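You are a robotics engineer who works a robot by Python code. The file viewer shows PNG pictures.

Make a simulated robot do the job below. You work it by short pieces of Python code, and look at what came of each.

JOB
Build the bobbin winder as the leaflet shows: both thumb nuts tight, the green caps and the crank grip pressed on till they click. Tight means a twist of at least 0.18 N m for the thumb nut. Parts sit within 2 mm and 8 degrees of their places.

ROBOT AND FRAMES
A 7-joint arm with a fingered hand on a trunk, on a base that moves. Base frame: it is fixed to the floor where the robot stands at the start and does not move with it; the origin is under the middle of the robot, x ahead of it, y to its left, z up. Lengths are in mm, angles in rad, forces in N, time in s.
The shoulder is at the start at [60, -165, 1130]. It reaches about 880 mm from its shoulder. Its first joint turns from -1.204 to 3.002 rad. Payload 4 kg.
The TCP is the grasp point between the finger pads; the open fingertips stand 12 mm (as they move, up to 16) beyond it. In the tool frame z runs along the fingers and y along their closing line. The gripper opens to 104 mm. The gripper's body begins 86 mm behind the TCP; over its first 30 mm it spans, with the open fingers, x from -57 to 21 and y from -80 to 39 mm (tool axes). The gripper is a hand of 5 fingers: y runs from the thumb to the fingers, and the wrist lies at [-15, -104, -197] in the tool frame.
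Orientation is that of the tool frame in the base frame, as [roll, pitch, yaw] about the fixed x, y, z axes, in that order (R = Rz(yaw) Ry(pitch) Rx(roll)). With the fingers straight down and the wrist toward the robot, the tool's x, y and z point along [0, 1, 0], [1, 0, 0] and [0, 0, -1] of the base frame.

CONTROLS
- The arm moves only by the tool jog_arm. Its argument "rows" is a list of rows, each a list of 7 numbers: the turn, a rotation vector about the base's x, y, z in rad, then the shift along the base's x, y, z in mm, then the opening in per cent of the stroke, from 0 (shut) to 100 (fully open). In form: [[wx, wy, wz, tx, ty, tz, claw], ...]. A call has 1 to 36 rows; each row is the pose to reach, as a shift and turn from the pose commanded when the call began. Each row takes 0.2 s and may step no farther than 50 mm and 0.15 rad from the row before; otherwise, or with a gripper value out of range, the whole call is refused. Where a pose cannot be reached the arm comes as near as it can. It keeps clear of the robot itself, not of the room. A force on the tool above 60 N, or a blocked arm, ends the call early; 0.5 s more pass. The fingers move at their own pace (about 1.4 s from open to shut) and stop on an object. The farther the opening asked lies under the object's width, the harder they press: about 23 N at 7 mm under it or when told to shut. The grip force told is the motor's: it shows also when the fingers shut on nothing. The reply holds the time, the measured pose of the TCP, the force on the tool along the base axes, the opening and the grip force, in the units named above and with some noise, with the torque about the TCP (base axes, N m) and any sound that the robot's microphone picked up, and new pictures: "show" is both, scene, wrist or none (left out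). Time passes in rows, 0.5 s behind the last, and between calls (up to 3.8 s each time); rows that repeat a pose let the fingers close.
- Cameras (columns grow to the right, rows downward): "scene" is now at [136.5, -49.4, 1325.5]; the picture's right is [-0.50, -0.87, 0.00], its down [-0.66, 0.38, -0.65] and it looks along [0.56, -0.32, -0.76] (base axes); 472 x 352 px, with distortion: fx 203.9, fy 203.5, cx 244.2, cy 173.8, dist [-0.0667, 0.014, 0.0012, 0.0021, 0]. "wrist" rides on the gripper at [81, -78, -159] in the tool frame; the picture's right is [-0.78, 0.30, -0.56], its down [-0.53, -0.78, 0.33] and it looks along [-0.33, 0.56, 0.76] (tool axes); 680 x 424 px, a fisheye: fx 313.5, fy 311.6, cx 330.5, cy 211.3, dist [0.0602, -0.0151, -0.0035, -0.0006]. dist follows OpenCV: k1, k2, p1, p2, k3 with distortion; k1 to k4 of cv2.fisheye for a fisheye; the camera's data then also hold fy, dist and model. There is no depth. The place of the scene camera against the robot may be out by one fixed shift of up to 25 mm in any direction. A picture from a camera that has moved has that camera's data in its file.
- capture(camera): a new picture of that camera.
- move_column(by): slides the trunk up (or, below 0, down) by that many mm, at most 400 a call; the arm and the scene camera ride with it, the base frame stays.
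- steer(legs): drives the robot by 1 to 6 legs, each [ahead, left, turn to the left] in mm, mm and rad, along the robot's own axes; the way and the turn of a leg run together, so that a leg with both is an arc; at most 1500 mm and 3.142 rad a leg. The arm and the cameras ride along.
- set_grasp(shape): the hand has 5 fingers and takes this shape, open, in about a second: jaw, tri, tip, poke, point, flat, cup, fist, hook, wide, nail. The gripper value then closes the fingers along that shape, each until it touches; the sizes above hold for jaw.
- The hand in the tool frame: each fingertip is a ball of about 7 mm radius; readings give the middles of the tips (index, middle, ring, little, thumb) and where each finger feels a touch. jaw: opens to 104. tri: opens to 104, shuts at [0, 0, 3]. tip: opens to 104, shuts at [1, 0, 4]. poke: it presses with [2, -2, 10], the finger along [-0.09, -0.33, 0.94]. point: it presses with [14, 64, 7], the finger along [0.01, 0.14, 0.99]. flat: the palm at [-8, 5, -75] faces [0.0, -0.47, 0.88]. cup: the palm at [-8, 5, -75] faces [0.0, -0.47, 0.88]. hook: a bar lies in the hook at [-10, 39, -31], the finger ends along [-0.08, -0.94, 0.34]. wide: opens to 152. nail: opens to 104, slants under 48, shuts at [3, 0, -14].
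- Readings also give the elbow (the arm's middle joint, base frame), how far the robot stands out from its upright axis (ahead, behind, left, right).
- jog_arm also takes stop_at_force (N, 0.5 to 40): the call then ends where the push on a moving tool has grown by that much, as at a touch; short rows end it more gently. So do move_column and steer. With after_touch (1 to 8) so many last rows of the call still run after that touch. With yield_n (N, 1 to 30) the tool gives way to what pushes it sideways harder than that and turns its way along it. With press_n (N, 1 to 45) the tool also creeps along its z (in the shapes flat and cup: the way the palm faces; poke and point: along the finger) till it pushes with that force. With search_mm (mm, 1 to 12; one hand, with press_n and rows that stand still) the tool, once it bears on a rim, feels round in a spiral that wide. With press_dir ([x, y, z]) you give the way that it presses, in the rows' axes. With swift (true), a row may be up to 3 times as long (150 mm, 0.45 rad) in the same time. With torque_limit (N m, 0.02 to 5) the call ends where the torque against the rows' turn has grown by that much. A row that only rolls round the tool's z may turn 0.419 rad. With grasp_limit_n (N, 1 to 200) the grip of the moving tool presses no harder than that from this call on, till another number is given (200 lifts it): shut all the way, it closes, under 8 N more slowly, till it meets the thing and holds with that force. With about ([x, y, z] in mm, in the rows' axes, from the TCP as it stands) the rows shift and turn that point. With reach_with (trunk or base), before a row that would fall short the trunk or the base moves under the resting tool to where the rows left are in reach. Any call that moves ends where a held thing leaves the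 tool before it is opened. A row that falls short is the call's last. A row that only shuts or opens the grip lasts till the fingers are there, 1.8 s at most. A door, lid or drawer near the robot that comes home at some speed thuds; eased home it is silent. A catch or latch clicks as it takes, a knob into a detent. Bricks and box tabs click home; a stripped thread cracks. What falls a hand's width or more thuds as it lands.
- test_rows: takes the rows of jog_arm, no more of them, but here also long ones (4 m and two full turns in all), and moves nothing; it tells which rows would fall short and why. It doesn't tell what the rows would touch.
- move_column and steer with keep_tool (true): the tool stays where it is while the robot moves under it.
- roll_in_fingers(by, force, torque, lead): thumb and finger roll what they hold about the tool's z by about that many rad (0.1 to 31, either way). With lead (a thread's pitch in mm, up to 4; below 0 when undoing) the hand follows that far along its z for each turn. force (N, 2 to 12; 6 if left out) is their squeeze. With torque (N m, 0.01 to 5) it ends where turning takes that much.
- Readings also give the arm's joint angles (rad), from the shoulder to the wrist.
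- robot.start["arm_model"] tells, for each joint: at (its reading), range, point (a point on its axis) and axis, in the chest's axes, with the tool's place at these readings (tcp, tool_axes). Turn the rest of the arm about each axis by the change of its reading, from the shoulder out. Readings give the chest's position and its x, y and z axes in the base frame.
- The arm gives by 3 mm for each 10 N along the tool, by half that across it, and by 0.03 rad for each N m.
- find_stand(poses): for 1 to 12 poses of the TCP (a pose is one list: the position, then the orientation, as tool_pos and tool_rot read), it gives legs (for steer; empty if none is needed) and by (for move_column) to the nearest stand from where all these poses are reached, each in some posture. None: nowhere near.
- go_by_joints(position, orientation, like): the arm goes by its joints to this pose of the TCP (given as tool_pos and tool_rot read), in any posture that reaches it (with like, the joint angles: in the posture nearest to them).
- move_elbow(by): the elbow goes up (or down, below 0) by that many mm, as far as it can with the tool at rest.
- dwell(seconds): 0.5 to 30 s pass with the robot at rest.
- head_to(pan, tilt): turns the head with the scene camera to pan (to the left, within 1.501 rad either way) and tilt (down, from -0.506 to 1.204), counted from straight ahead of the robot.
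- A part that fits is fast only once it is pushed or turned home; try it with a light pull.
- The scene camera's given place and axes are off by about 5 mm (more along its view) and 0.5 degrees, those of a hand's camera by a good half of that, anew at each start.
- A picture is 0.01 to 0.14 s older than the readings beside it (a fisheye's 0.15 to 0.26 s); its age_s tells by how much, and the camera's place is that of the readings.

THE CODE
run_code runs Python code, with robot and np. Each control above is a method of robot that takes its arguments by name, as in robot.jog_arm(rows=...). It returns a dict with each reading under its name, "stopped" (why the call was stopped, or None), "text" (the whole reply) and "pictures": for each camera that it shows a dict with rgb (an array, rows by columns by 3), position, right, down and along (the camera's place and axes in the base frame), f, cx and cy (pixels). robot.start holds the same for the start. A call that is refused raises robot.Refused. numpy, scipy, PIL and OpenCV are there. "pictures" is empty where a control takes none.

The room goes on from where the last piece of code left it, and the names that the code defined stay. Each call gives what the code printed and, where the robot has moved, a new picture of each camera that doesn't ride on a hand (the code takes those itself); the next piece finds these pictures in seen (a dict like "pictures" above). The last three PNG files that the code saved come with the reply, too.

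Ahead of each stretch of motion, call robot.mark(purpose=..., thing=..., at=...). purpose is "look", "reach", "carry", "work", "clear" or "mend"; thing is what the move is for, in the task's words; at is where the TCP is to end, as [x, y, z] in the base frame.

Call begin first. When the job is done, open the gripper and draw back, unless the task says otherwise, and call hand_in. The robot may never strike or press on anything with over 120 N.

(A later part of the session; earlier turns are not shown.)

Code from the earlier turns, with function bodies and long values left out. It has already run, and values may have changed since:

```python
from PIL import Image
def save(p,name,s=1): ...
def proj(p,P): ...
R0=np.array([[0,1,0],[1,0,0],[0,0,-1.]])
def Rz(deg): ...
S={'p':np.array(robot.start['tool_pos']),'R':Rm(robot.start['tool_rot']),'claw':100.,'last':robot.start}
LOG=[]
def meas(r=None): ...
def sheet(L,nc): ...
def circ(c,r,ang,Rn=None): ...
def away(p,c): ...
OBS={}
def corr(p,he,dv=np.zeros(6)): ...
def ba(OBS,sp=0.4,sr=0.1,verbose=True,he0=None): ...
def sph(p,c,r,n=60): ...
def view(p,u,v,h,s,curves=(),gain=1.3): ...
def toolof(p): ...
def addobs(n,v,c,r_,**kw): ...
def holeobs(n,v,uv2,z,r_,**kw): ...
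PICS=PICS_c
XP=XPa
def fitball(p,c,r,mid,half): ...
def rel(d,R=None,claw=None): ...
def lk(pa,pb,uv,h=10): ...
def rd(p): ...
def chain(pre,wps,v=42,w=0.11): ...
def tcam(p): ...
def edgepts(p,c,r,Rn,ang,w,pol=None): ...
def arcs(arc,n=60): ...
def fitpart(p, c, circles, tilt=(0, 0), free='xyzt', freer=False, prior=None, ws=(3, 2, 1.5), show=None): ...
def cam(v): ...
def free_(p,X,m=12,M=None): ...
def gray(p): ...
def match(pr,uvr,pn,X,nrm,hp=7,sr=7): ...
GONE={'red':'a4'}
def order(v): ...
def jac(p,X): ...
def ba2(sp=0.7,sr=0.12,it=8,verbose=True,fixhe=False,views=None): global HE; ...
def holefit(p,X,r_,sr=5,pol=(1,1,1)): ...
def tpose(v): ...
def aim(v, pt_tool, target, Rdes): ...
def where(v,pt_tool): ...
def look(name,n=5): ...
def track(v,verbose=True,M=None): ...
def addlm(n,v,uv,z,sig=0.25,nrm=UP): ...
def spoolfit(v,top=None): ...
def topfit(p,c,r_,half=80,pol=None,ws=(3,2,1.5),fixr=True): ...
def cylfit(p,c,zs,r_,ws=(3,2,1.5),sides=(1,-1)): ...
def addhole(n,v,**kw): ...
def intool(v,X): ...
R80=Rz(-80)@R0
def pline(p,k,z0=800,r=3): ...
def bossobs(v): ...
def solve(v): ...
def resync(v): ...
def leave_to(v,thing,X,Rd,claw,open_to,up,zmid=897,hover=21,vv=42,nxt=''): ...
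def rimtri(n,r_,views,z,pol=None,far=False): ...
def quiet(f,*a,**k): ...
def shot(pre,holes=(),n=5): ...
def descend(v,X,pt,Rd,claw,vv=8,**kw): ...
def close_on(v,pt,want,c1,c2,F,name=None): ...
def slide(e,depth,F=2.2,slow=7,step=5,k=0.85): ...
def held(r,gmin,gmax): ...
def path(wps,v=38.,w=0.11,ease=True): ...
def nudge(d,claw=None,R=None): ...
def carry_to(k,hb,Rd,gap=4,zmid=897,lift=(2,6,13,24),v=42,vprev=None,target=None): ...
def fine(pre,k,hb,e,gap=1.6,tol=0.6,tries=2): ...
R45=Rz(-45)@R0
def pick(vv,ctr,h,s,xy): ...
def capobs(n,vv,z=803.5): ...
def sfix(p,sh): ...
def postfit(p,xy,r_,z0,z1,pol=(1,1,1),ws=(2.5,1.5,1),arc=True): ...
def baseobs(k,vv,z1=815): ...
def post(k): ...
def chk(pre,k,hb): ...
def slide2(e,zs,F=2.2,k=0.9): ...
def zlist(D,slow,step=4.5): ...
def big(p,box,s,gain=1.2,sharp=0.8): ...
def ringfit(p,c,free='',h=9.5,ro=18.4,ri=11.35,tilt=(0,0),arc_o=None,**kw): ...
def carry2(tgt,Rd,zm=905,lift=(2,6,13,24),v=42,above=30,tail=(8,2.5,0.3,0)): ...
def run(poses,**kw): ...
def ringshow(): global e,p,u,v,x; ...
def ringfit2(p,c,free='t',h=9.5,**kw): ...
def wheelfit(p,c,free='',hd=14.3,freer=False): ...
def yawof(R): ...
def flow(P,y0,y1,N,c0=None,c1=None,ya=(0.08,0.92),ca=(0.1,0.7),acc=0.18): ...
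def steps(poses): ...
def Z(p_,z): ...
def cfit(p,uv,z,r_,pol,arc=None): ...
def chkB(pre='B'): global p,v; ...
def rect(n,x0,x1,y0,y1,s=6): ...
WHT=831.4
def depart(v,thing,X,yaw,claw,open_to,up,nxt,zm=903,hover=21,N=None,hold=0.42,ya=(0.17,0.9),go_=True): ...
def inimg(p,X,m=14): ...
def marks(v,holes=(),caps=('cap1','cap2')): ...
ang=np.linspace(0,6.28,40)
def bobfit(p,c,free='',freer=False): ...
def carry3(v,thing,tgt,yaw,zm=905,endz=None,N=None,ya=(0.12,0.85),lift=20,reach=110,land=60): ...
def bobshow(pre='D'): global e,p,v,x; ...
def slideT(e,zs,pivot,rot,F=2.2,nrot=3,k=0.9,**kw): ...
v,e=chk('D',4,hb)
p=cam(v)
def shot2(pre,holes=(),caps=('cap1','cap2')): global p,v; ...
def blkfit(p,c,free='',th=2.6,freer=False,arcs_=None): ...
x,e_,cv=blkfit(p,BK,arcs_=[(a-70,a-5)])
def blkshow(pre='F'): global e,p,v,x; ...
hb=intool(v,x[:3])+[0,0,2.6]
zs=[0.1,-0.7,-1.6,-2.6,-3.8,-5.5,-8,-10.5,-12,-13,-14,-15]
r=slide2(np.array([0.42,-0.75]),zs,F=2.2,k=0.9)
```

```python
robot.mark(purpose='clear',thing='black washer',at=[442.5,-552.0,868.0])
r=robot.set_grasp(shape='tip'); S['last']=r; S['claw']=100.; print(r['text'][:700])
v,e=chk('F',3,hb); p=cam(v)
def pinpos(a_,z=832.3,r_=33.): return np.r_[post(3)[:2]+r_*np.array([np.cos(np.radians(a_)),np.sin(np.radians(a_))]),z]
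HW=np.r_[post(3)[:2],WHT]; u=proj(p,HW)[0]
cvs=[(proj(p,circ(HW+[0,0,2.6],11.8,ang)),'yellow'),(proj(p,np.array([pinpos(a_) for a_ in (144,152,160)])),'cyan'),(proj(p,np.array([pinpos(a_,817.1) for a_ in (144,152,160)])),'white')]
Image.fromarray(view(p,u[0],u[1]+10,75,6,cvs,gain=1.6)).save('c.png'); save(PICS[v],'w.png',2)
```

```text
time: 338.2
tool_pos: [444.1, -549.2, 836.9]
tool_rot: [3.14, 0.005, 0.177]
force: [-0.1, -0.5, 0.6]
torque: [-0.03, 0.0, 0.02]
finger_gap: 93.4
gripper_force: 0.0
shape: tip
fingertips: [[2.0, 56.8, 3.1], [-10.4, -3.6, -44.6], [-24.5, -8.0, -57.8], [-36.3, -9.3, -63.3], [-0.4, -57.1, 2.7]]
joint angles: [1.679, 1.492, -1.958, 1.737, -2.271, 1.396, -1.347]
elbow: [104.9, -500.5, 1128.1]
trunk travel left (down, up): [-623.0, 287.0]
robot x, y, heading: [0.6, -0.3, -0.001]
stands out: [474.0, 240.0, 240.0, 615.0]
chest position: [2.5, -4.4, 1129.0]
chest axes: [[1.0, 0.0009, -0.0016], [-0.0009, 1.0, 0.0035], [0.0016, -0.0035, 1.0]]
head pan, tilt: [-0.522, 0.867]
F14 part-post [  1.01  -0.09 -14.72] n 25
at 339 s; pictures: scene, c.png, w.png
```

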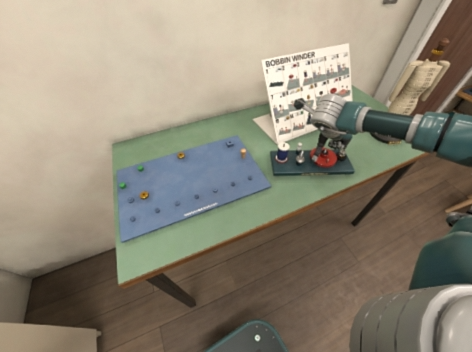

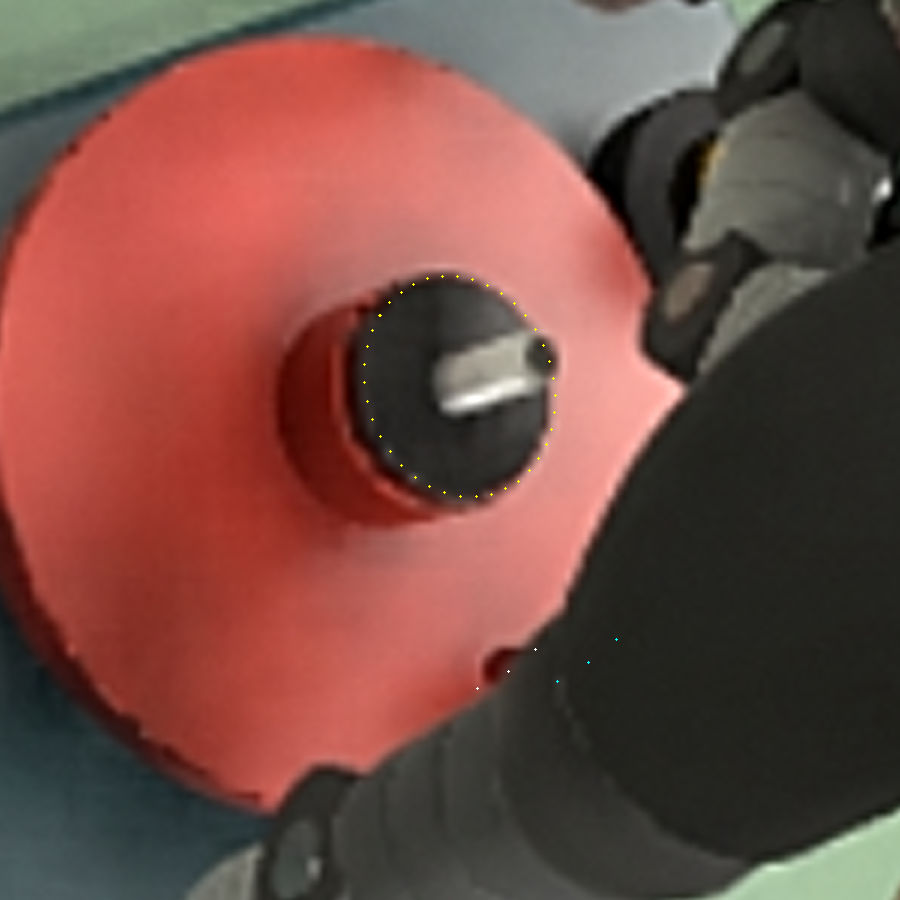

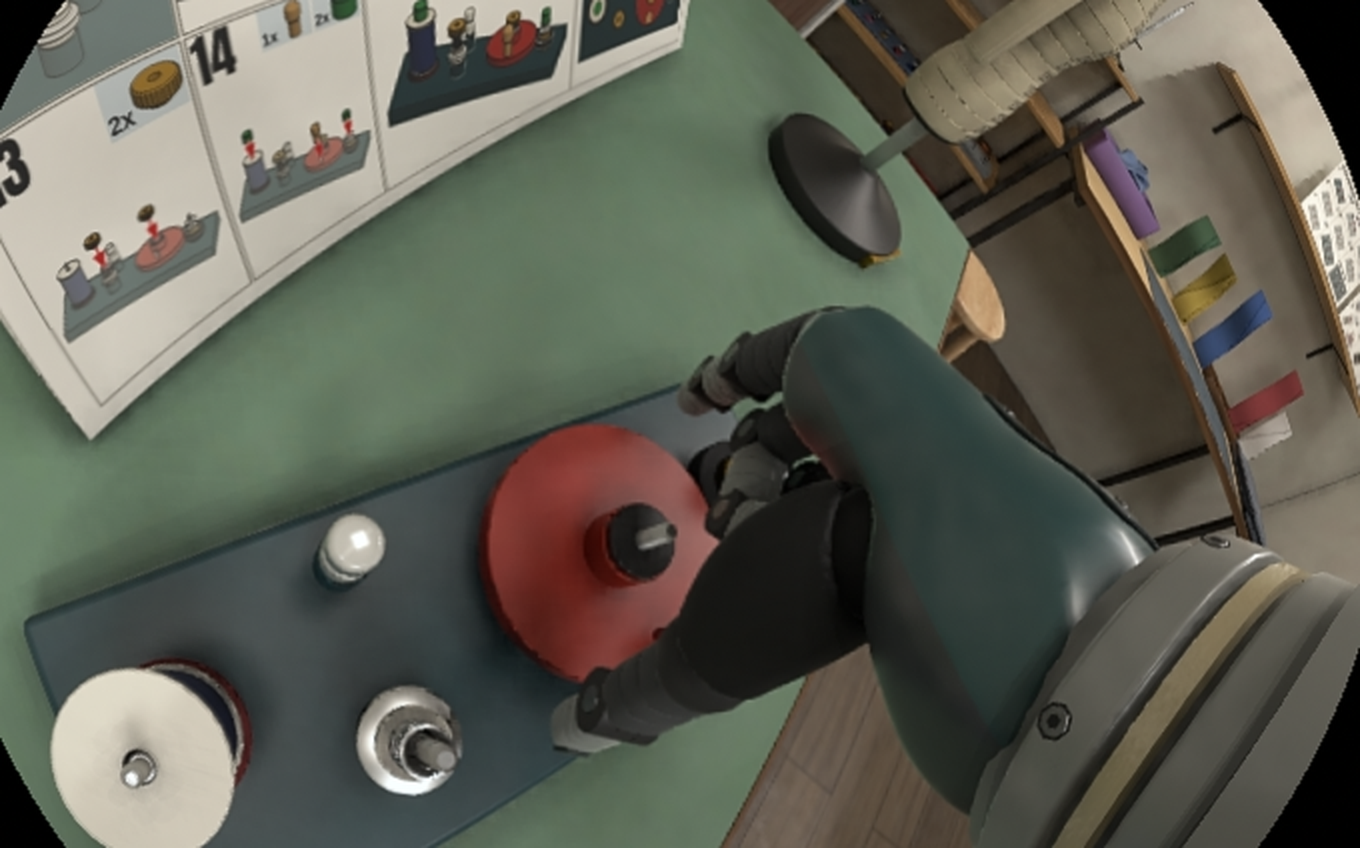

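```python
L=[]
for n,k in (('E12','nut2'),('A12','nut1'),('y12','nut2'),('w12','nut2'),('s13','nut2'),('A12','nut2')):
    q=cam(n); X=XP[k]; u=proj(q,X-[0,0,5])[0]; d=q['position']-X; print(n,k,X,np.degrees(np.arctan2(np.hypot(*d[:2]),d[2])),np.linalg.norm(d))
    a=away(q,X); an=np.radians(np.linspace(a+90,a+270,9))
    L.append(view(q,u[0],u[1],24,9,[(proj(q,circ(X-[0,0,10],12.5,an)),'cyan'),(proj(q,circ(X-[0,0,13],12.5,an)),'white'),(proj(q,circ(X,12.5,an)),'red')],gain=1.7))
Image.fromarray(sheet(L,3)).save('c.png')
Image.fromarray(np.vstack([rect(n,-205,75,-140,-55,5) for n in ('LA','F11')])).save('w.png')
```

```text
E12 nut2 [ 713.21 -128.82  803.51] 51.988702886088554 255.9484518206887
A12 nut1 [604.97  27.91 803.71] 52.24785669317404 277.92159275404526
y12 nut2 [ 713.21 -128.82  803.51] 46.05206095413728 226.3369725151668
w12 nut2 [ 713.21 -128.82  803.51] 51.02740508496115 256.8701414099126
s13 nut2 [ 713.21 -128.82  803.51] 47.65403189191578 221.2427669607657
A12 nut2 [ 713.21 -128.82  803.51] 48.649939742429055 257.8578267940147
at 339 s; pictures: c.png, w.png
```

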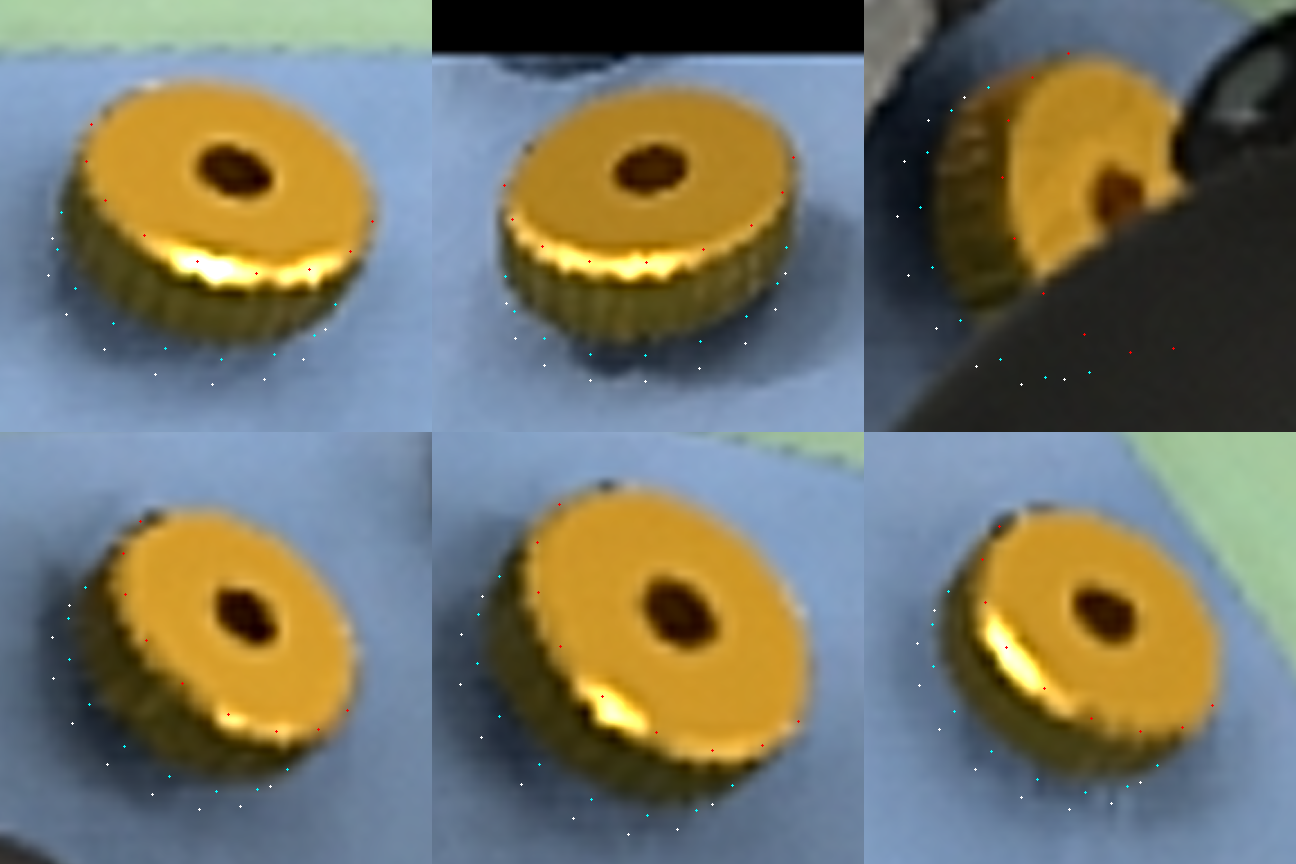

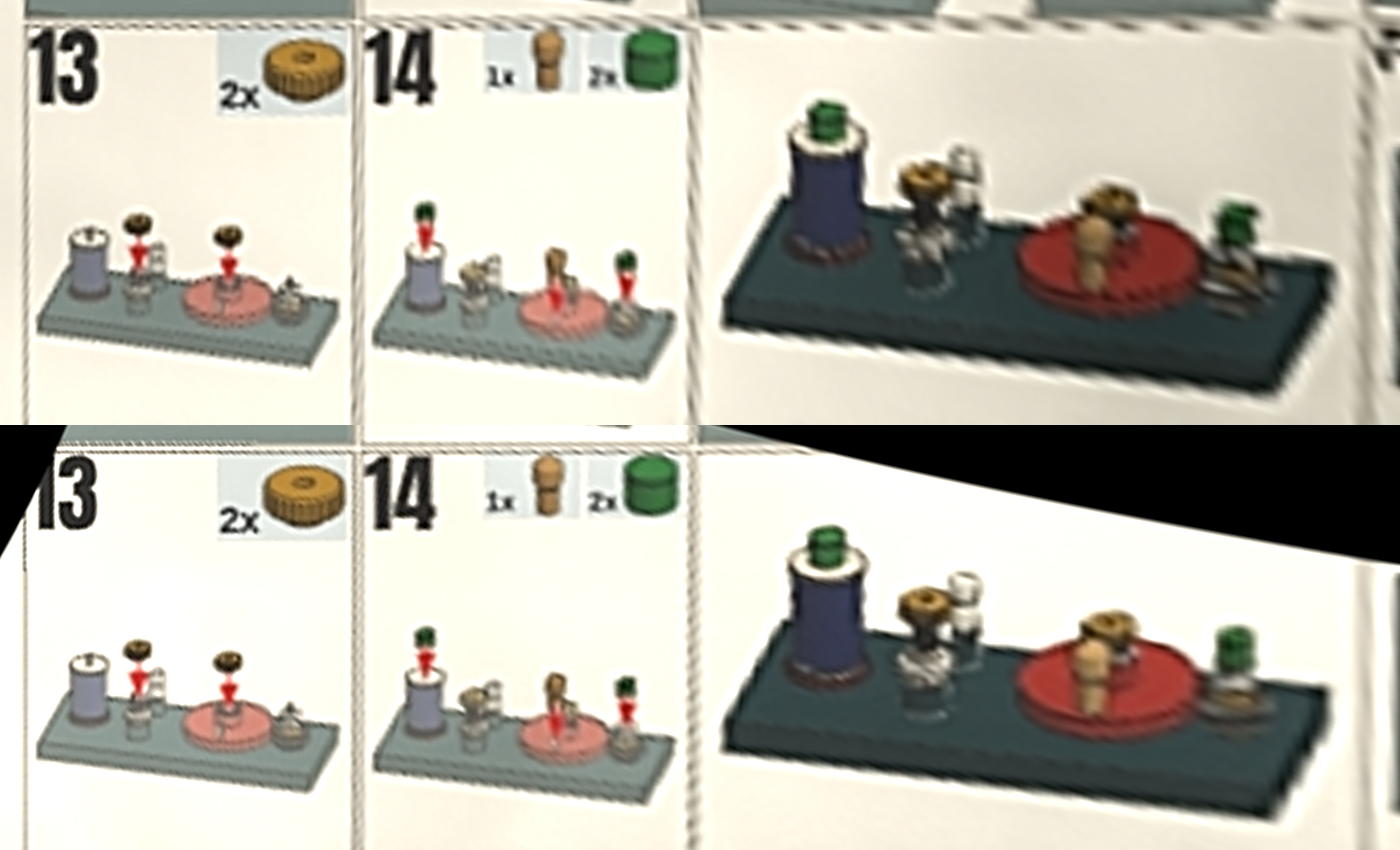

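```python
r=depart(v,'black washer',XP['nut2'],-45,40,None,30,'brass thumb nut',zm=900,hold=0.36); print(r['fingertips'])
shot2('G',('nut1','nut2'))
def nutfit(p,c,free='',freer=False,th=8.5,full=True):
    a=away(p,c)
    C=[(0,3.2,[(a-180,a+180)],(1,1,0)),(0,12.3,[(a-75,a+75)] if full else [(a-65,a-5)],(-1,-0.5,1)),(-th,12.5,[(a+105,a+255)] if full else [(a+105,a+205)],(-1,-0.3,1))]
    return fitpart(p,c,C,free=free,freer=freer,ws=(2,1.5,1))
x,e_,cv=nutfit(p,XP['nut2'],freer=True); print(x,e_,intool(v,x[:3]),intool(v,XP['nut2']))
u=proj(p,XP['nut2'])[0]; Image.fromarray(view(p,u[0],u[1],40,11,cv,gain=1.6)).save('c.png'); save(PICS[v],'w.png',2)
```

```text
23 (np.float64(34.382790937905675), np.float64(0.04215497251844276))
t=343.5 pos=[ 712.5 -127.8  825.3] cmd-err=[-0.71  1.02  0.79] rotErr=[ 0.19  0.1  -0.14] F=[0.6, -0.6, -0.4] T=[0.01, 0.01, 0.02] gap=41.8 gf=0.2 stop=None | joints allow a turn about the tool's z of: [0.698, -1.222]
[[0.7, 27.3, 3.6], [-8.5, -4.1, -46.4], [-25.4, -7.3, -54.7], [-37.0, -8.3, -60.8], [0.8, -27.9, 3.2]]
hole nut2 G11 [ 713.19 -128.99  803.51] 3.21 0.06 True
cap2 G11 [ 0.51 -0.22  0.  ] 0.08
[('nut2', [0.0, 0.1]), ('standb', [-0.2, -0.2]), ('cap2', [-0.0, -0.2])] [ 712.45 -127.88  824.68] [-0.2   0.16 -0.05]
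[ 713.1  -128.74  803.62    0.      0.      3.22   11.61    9.6 ] 0.14103173043792272 [-0.18  1.14 21.06] [-0.14  1.16 21.06]
at 344 s; pictures: scene, c.png, w.png
```

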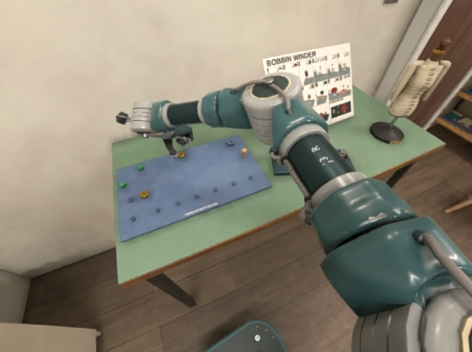

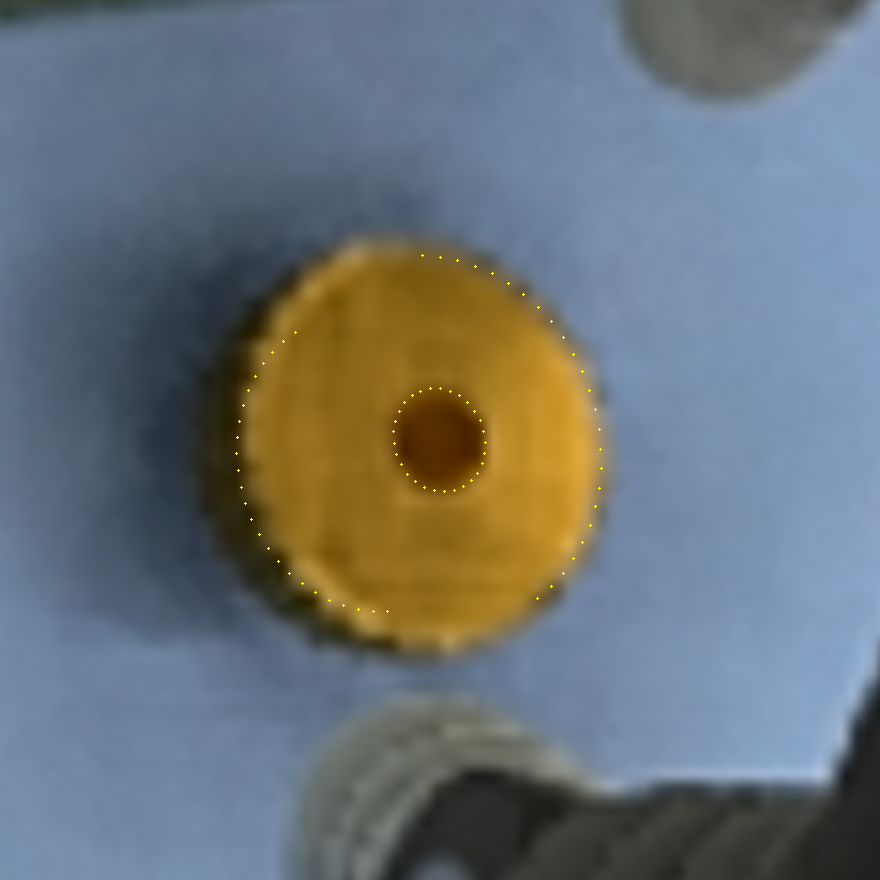

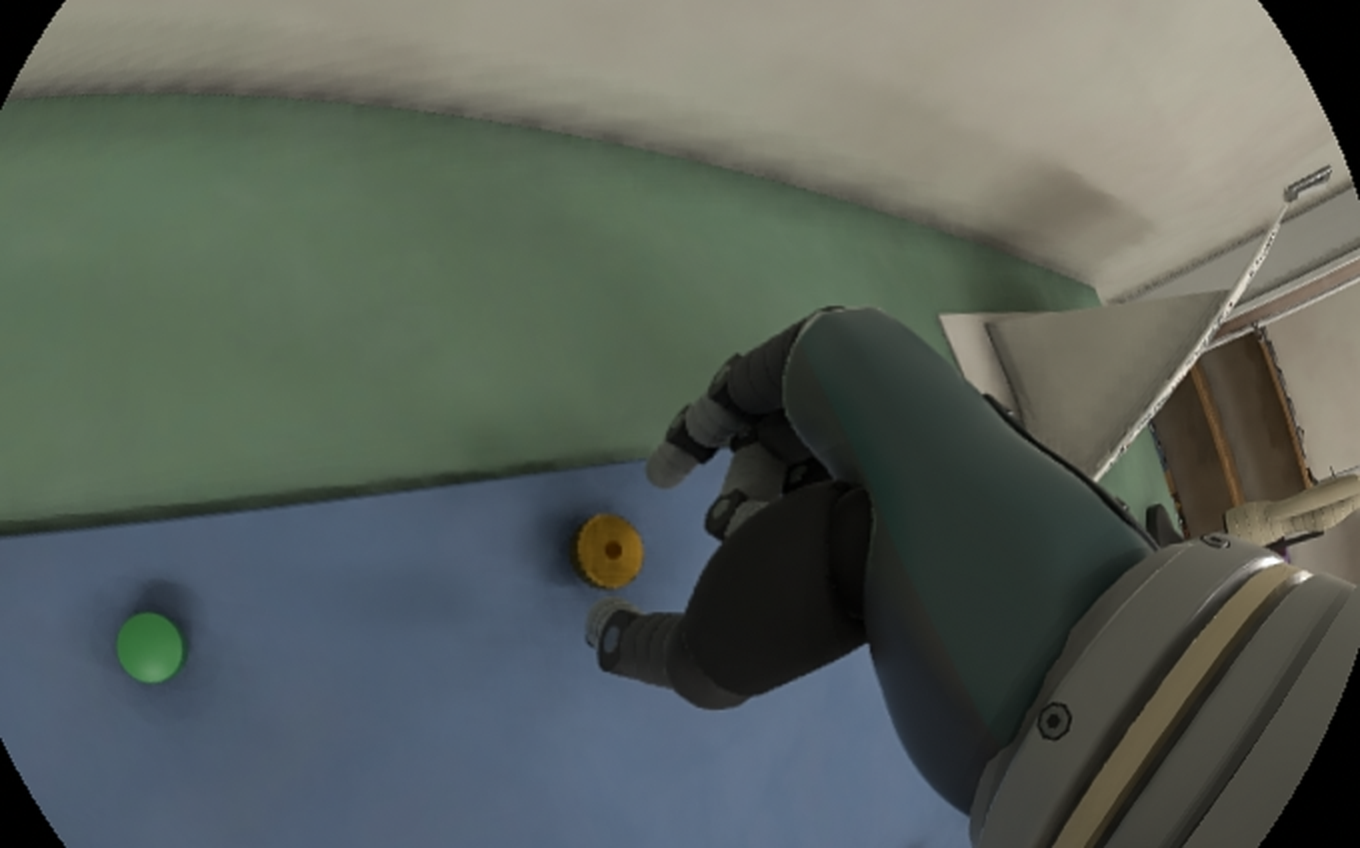

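```python
r=descend(v,XP['nut2'],[0.6,0.6,-2.0],R45,33.,vv=7,stop_at_force=3.0)
shot2('G',('nut2',)); print(intool(v,XP['nut2']),r['fingertips'])
u=proj(p,XP['nut2'])[0]; Image.fromarray(view(p,u[0],u[1],45,10,[(proj(p,circ(XP['nut2'],12.5,ang)),'cyan')],gain=1.6)).save('c.png')
```

```text
t=345.4 pos=[ 711.5 -128.5  802.8] cmd-err=[-1.56  1.17  1.35] rotErr=[ 0.37  0.17 -0.19] F=[0.7, 0.9, -0.2] T=[0.0, 0.01, -0.02] gap=32.1 gf=0.1 stop=None | joints allow a turn about the tool's z of: [0.698, -1.222]
hole nut2 G12 [ 711.91 -129.03  803.62] 3.35 0.12 True
cap2 G12 [-0.78  0.76  0.  ] 0.17
[('nut2', [0.1, 0.1]), ('standb', [-0.2, -0.3]), ('cap2', [-0.2, -0.1])] [ 712.93 -128.87  801.82] [ 0.78 -0.43 -1.02]
[ 0.24  0.01 -1.84] [[-0.4, 25.0, 3.4], [-8.5, -4.1, -46.4], [-25.3, -6.9, -55.9], [-36.3, -8.1, -62.3], [0.2, -25.1, 3.2]]
at 345 s; pictures: scene, c.png
```

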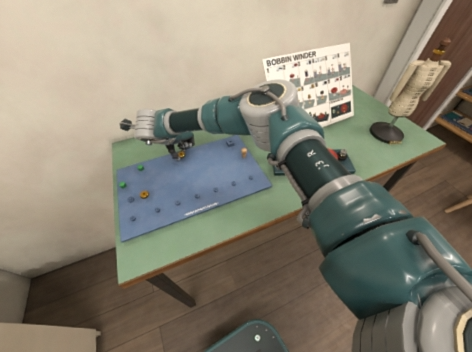

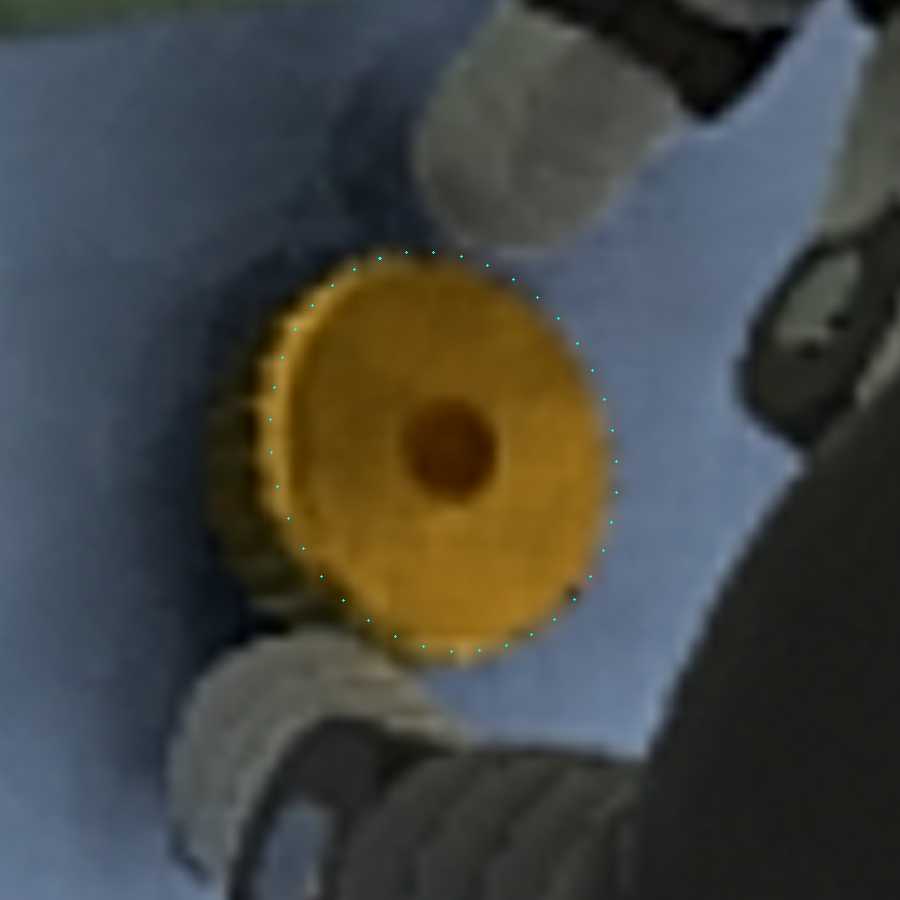

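```python
N2=XP['nut2'].copy()
r=close_on(v,intool(v,N2),np.array([0.4,0.5,-2.2]),29,10,8.0); print(r.get('touch'))
GONE['nut2']='G13'; shot2('G',()); OBS['nut2'].pop(v,None); p=marks(v,(),())
c,rr,e_=holefit(p,N2,3.2,pol=(1,1,0)); print(c-N2,rr,e_,intool(v,c),r['fingertips'])
u=proj(p,N2)[0]; Image.fromarray(view(p,u[0],u[1],45,10,[(proj(p,circ(c,12.5,ang)),'cyan')],gain=1.6)).save('c.png')
```

```text
t=346.8 pos=[ 711.  -129.2  801.1] cmd-err=[-1.61  0.24  0.01] rotErr=[ 0.37  0.17 -0.19] F=[-0.4, 0.2, -0.6] T=[0.04, -0.01, -0.01] gap=23.4 gf=3.7 stop=None | mean force: [0.06, 0.14, 0.01] | touch: [[-1.0, 12.0, 3.9], -, -, -, [2.2, -13.5, 1.5]] | joints allow a turn about the tool's z of: [0.698, -1.222]
[[0.0, 16.8, 4.1], [-9.3, -2.7, -52.1], [-25.7, -7.6, -60.2], [-35.9, -7.9, -66.0], [0.6, -18.6, 2.4]]
[[-1.0, 12.0, 3.9], None, None, None, [2.2, -13.5, 1.5]]
cap2 G13 [-0.56 -0.55  0.  ] 0.16
[('standb', [0.2, 0.1]), ('cap2', [0.0, 0.0])] [ 712.05 -128.79  801.32] [ 0.47  0.34 -0.06]
[('standb', [0.2, 0.1]), ('cap2', [0.0, 0.0])] [ 712.05 -128.79  801.32] [ 0.47  0.34 -0.06]
[-1.11  0.01  0.  ] 3.2215644728480073 0.13277332202595035 [ 0.04 -0.1  -2.34] [[0.0, 16.8, 4.1], [-9.3, -2.7, -52.1], [-25.7, -7.6, -60.2], [-35.9, -7.9, -66.0], [0.6, -18.6, 2.4]]
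at 347 s; pictures: scene, c.png
```

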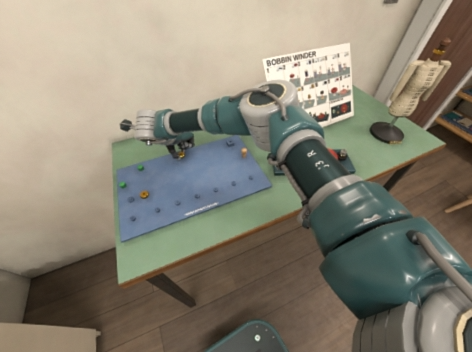

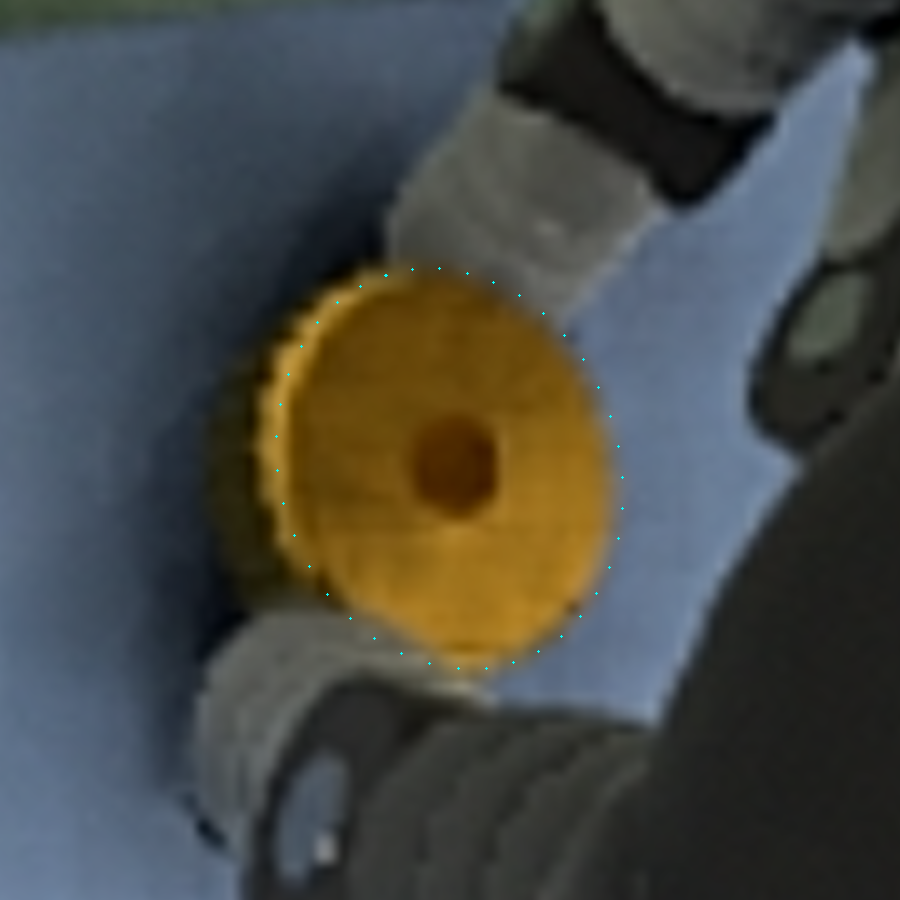

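```python
hb=intool(v,c)+[0,0,13.1]; R85=Rz(-85)@R0; print(post(2))
r=carry3(v,'brass thumb nut',post(2)+[0,0,4.5]-R85@hb,-85,zm=902,endz=868.0,land=45); print(r['fingertips'])
def nutshow(pre,k,h=13.1):
    global v,e,p,x
    v,e=chk(pre,k,hb)
    p=cam(v); c0=where(v,hb-[0,0,h]); x,rr,e_=holefit(p,c0,3.2,pol=(1,1,0)); print('top-post',x-post(k),round(rr,2),round(e_,2),intool(v,x))
    u=proj(p,c0)[0]; a=away(p,x); an=np.radians(np.linspace(a+90,a+270,14))
    cv=[(proj(p,circ(x,12.5,ang)),'blue'),(proj(p,circ(x,3.2,ang[::3])),'blue'),(proj(p,circ(x-[0,0,8.5],12.5,an)),'cyan'),(proj(p,np.linspace(post(k)-[0,0,30],post(k),11)),'red')]
    Image.fromarray(np.hstack([view(p,u[0]-10,u[1],45,8,[],gain=1.5),view(p,u[0]-10,u[1],45,8,cv,gain=1.5)])).save('c.png')
nutshow('H',2); save(PICS[v],'w.png',2)
```

```text
[ 467.36 -467.04  860.29]
20 (np.float64(36.42858179361067), np.float64(0.05578392065101111))
t=351.3 pos=[ 467.8 -466.4  875.9] cmd-err=[0.47 0.75 0.36] rotErr=[-0.41  0.31  0.1 ] F=[0.0, -0.8, -0.8] T=[-0.01, -0.03, -0.03] gap=20.9 gf=3.5 stop=None | touch: [[-0.8, 12.3, 3.9], -, -, -, [1.8, -12.4, 2.8]] | joints allow a turn about the tool's z of: [4.538, -1.396]
[[0.0, 16.8, 4.1], [-7.9, -2.7, -54.7], [-24.9, -6.1, -61.8], [-36.3, -6.6, -68.4], [-0.1, -19.2, 2.1]]
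H11 part-post [0.44 0.04 4.66] n 33
top-post [ 0.76 -0.5  17.76] 3.16 0.08 [ 0.24  0.56 -2.34]
at 351 s; pictures: scene, c.png, w.png
```

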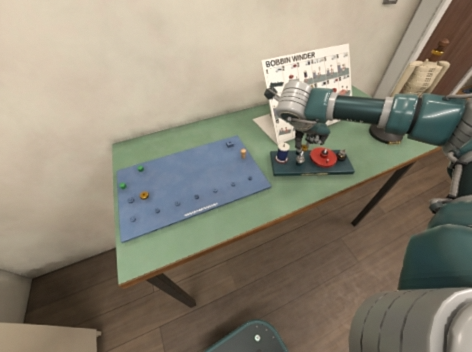

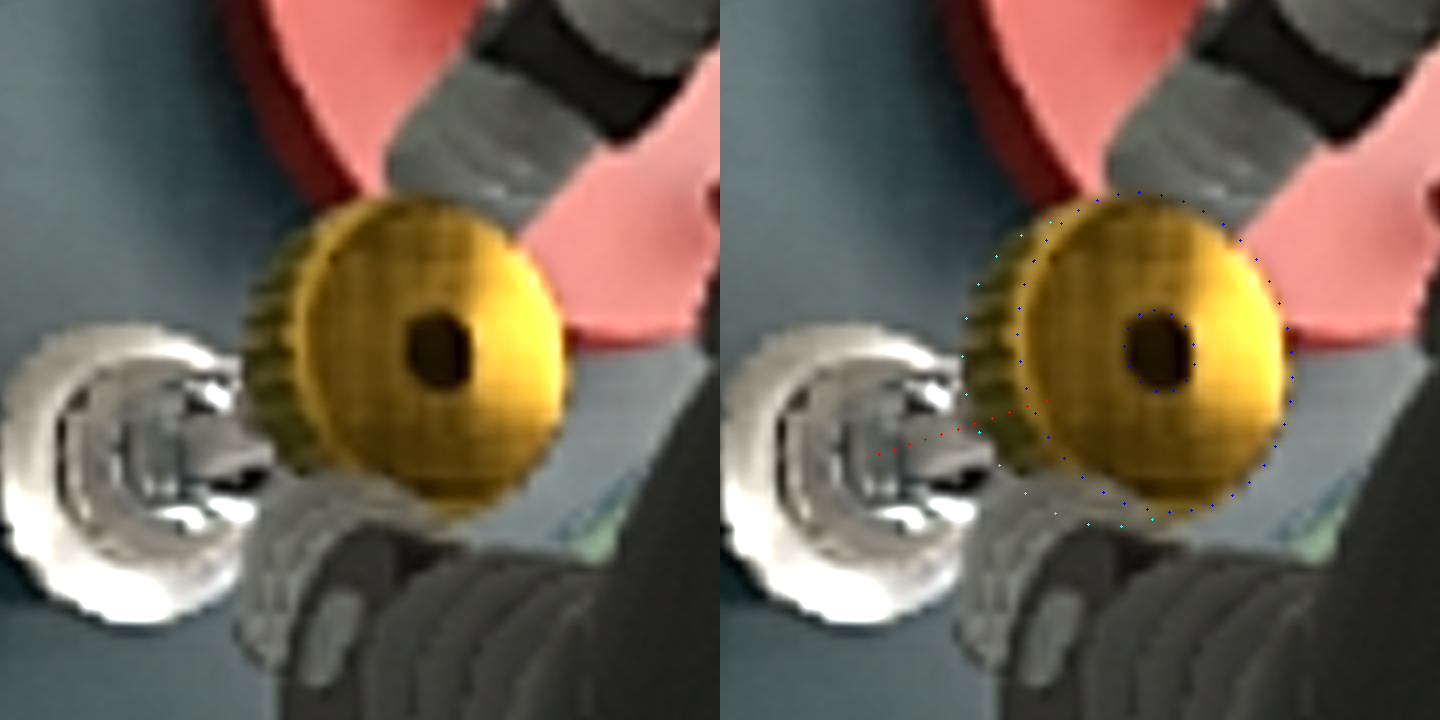

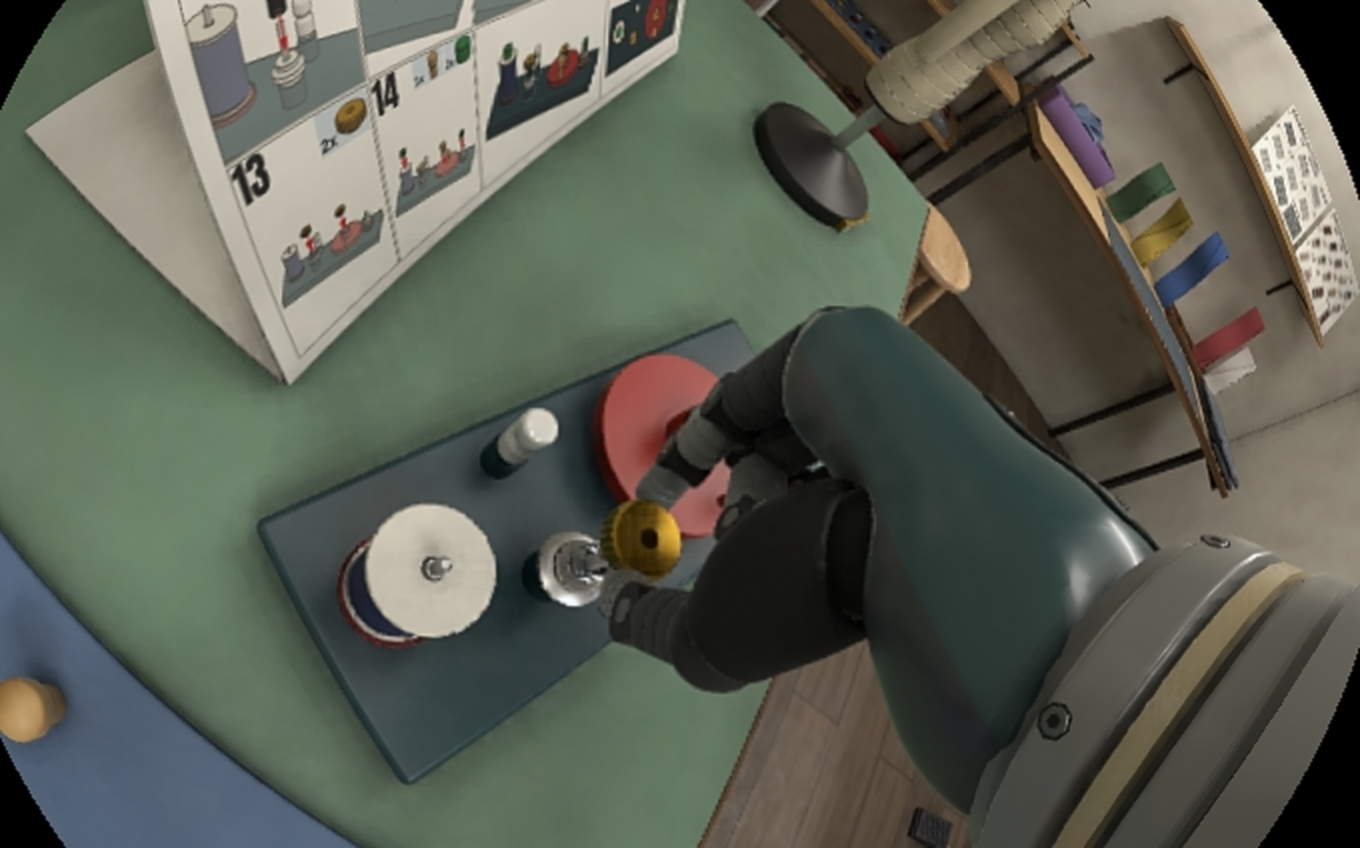

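```python
hb=intool(v,x)+[0,0,13.1]
zs=[-1.5,-3,-4,-4.9,-5.8,-6.8,-8,-9.5,-11.5,-14,-17,-19.5,-21]
r=slide2(np.array([0.76,-0.5]),zs,F=2.2,k=0.9); print(r.get('touch')); nutshow('H',2)
```

```text
t=354.2 pos=[ 466.8 -467.   860.7] cmd-err=[0. 0. 0.] rotErr=[0. 0. 0.] F=[-0.3, -0.8, 0.8] T=[0.01, 0.0, 0.05] gap=18.6 gf=3.3 stop=stopped in row 12: the force on the tool changed by as much as was asked; the commanded pose now lies on the row's line, as far along as the tool got | touch: [[-0.5, 11.7, 4.4], -, -, -, [1.3, -13.2, 2.6]] | joints allow a turn about the tool's z of: [4.538, -1.396] | stopped in row 12: the force on the tool changed by as much as was asked; the commanded pose now lies on the row's line, as far along as the tool got
[[0.0, 16.8, 4.1], [-7.9, -2.7, -54.7], [-24.9, -6.1, -61.8], [-37.8, -5.6, -66.6], [-0.1, -19.2, 2.1]]
[[-0.5, 11.7, 4.4], None, None, None, [1.3, -13.2, 2.6]]
H12 part-post [ -0.61  -0.4  -10.89] n 30
top-post [ 0.82 -3.16  2.21] 2.91 0.26 [ 1.36  3.52 -2.33]
at 354 s; pictures: scene, c.png
```

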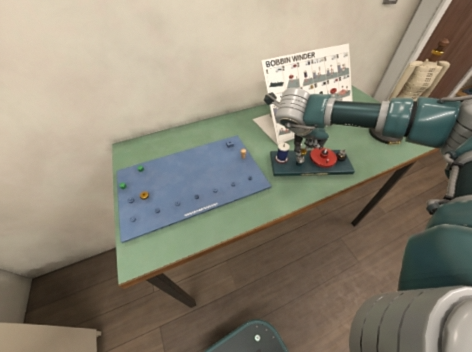

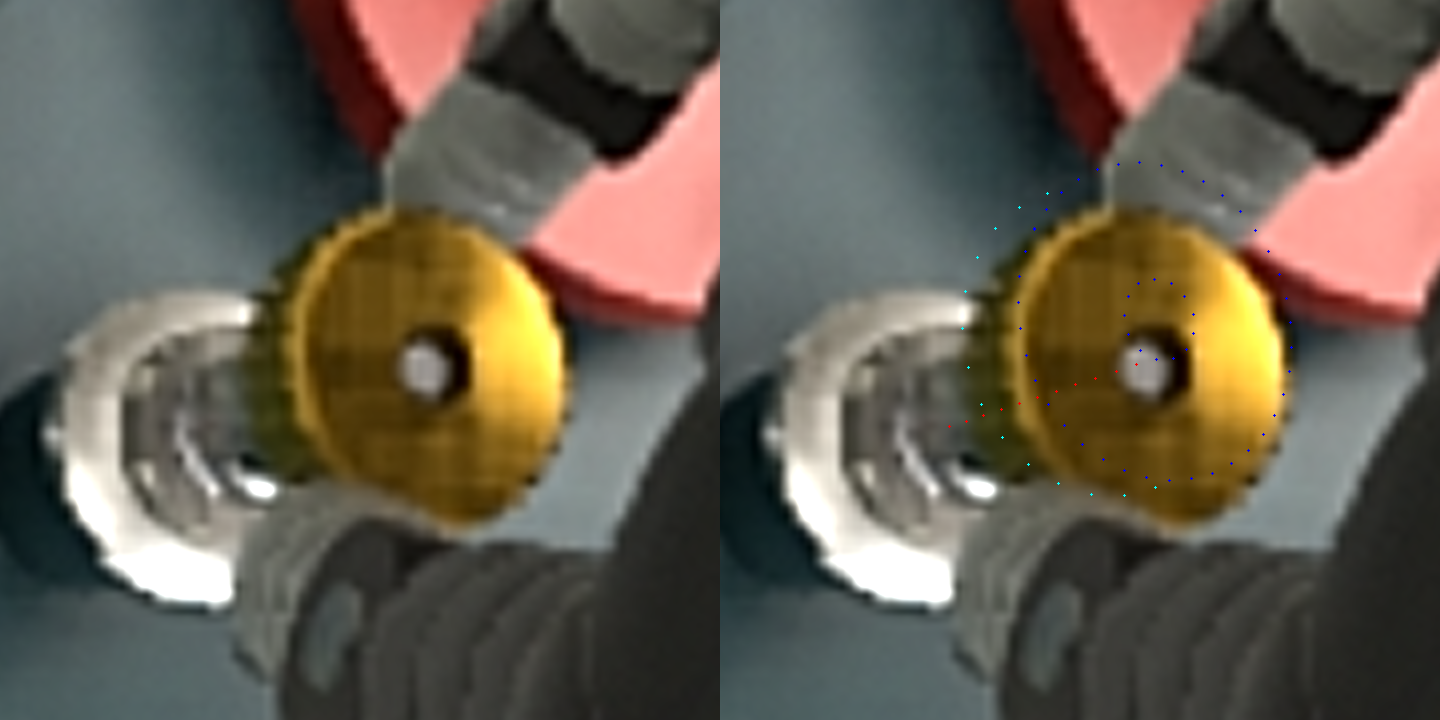

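```python
robot.mark(purpose='work',thing='brass thumb nut on the tension post',at=[467.0,-467.0,855.0])
def nuttop(v,k,z0):
    p=cam(v); best=None
    def f(z):
        c=np.r_[post(k)[:2],z]; a=away(p,c)
        x,e_,cv=fitpart(p,c,[(-0.6,12.6,[(a+110,a+200)],(-1,-1,0)),(0,12.2,[(a-70,a-5)],(-1,-1,1))],free='',ws=(4,2.5,1.5,1))
        return x[:3]-c,e_,cv
    d,e_,cv=f(z0); a=np.radians(away(p,post(k))); dv=np.array([np.cos(a),np.sin(a)]); cp=p['position']-np.r_[post(k)[:2],z0]
    dz=(d[:2]@dv)*cp[2]/np.hypot(*cp[:2]); print('nut top z',round(z0+dz,2),'side',round(float(d[0]*dv[1]-d[1]*dv[0]),2),round(e_,2)); return z0+dz,cv
z0,cv=nuttop(v,2,862.5)
r=robot.roll_in_fingers(by=6.3,force=6,torque=0.24,lead=1.0); S['last']=r; LOG.append(r); print(r['text']); S['p'],S['R']=meas(r)
def nutview(pre,k,zg):
    global v,p
    v,e=chk(pre,k,hb); p=cam(v); z,cv=nuttop(v,k,zg); print('tool',tpose(v)[0]-np.r_[post(k)[:2],0],yawof(tpose(v)[1]))
    u=proj(p,np.r_[post(k)[:2],z])[0]
    Image.fromarray(np.hstack([view(p,u[0]-10,u[1],45,8,[],gain=1.5),view(p,u[0]-10,u[1],45,8,cv+[(proj(p,circ(post(k),2.1,ang[::3])),'red')],gain=1.5)])).save('c.png'); return z
z1=nutview('H',2,861.5)
```

```text
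nut top z 862.33 side 0.28 0.22
time: 372.8
tool_pos: [467.9, -466.3, 861.0]
tool_rot: [3.135, 0.006, 0.089]
force: [0.1, 0.6, 1.0]
torque: [-0.01, 0.0, 0.0]
finger_gap: 28.2
gripper_force: 0.1
shape: tip
fingertips: [[5.4, 20.7, 3.8], [-7.4, -1.7, -47.9], [-25.1, -6.3, -55.8], [-35.5, -6.4, -61.6], [-4.9, -23.1, 2.5]]
joint angles: [1.716, 1.328, -1.955, 1.833, -2.192, 1.621, -1.098]
elbow: [159.7, -489.5, 1134.8]
trunk travel left (down, up): [-624.0, 286.0]
robot x, y, heading: [0.6, -0.4, -0.003]
stands out: [497.0, 240.0, 240.0, 564.0]
chest position: [2.5, -4.2, 1130.4]
chest axes: [[1.0, 0.0001, -0.0018], [-0.0001, 1.0, 0.0039], [0.0018, -0.0039, 1.0]]
head pan, tilt: [-0.522, 0.867]
fingers rolled: 6.283
strokes: 9
H13 part-post [ -0.86  -0.3  -11.54] n 30
nut top z 861.36 side 0.09 0.19
tool [ -1.09   0.31 859.39] -84.90484718854457
at 373 s; pictures: scene, c.png
```

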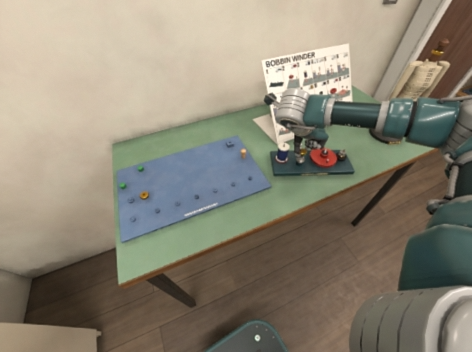

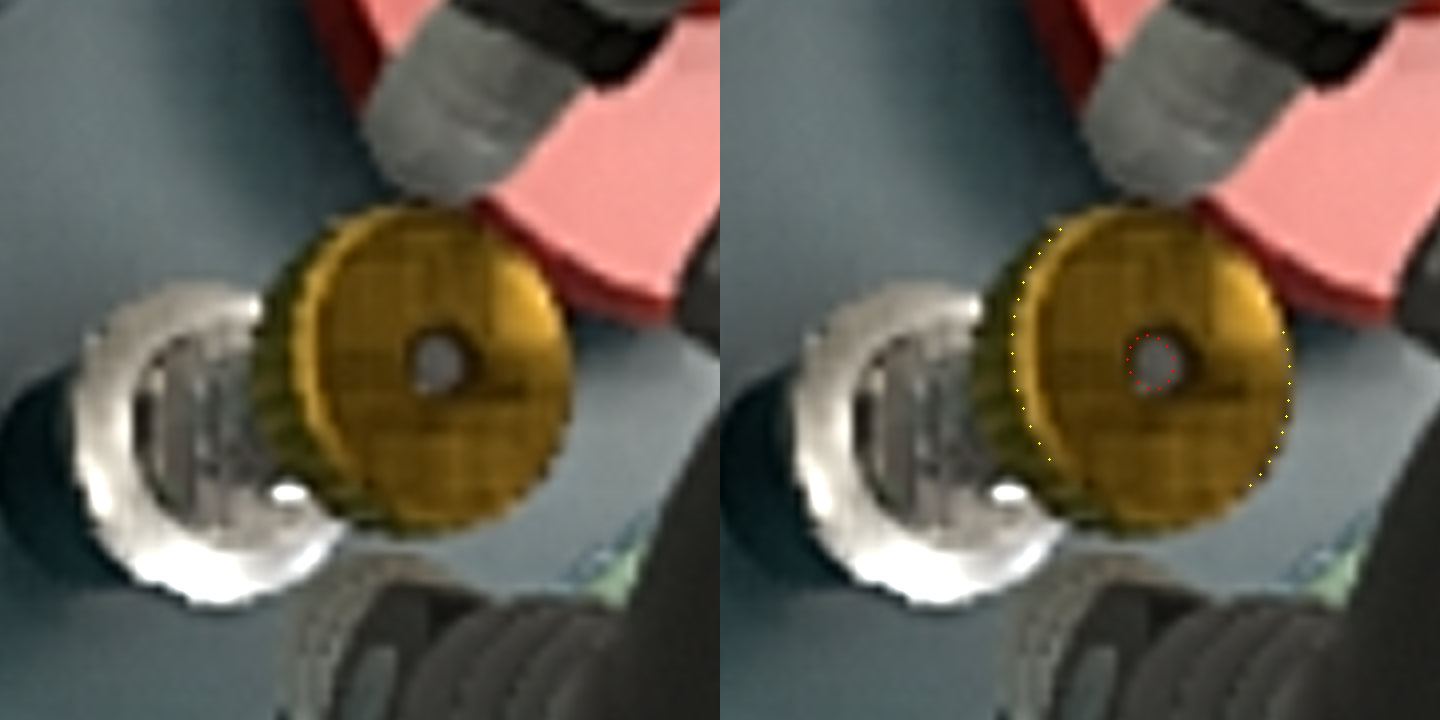

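```python
def roll(by,force=6,torque=0.24,lead=1.0):
    r=robot.roll_in_fingers(by=by,force=force,torque=torque,lead=lead); S['last']=r; LOG.append(r); S['p'],S['R']=meas(r)
    print({k:r[k] for k in r if k not in ('text','pictures','chest axes','chest position','stands out','head pan, tilt','robot x, y, heading','trunk travel left (down, up)','joint angles','elbow')}); return r
r=roll(21.0)
z2=nutview('H',2,858.5)
```

```text
{'stopped': 'the grip shut on nothing', 'time': 449.5, 'tool_pos': [487.1, -441.2, 864.9], 'tool_rot': [3.133, 0.017, 2.841], 'force': [0.3, -0.4, 0.3], 'mean force': [-0.04, 0.12, 0.01], 'torque': [0.01, -0.01, 0.02], 'finger_gap': 0.0, 'gripper_force': 8.7, 'shape': 'tip', 'fingertips': [[2.2, 2.1, 4.3], [-7.6, -3.9, -52.1], [-25.2, -6.3, -60.8], [-36.4, -6.8, -66.7], [-0.6, -7.7, 4.1]], 'fingers rolled': 20.193, 'strokes': 27}
H14 part-post [20.83 25.93 -6.15] n 4
nut top z 857.74 side -0.51 0.17
tool [ 20.69  25.29 864.78] 72.66694195658125
at 450 s; pictures: scene, c.png
```

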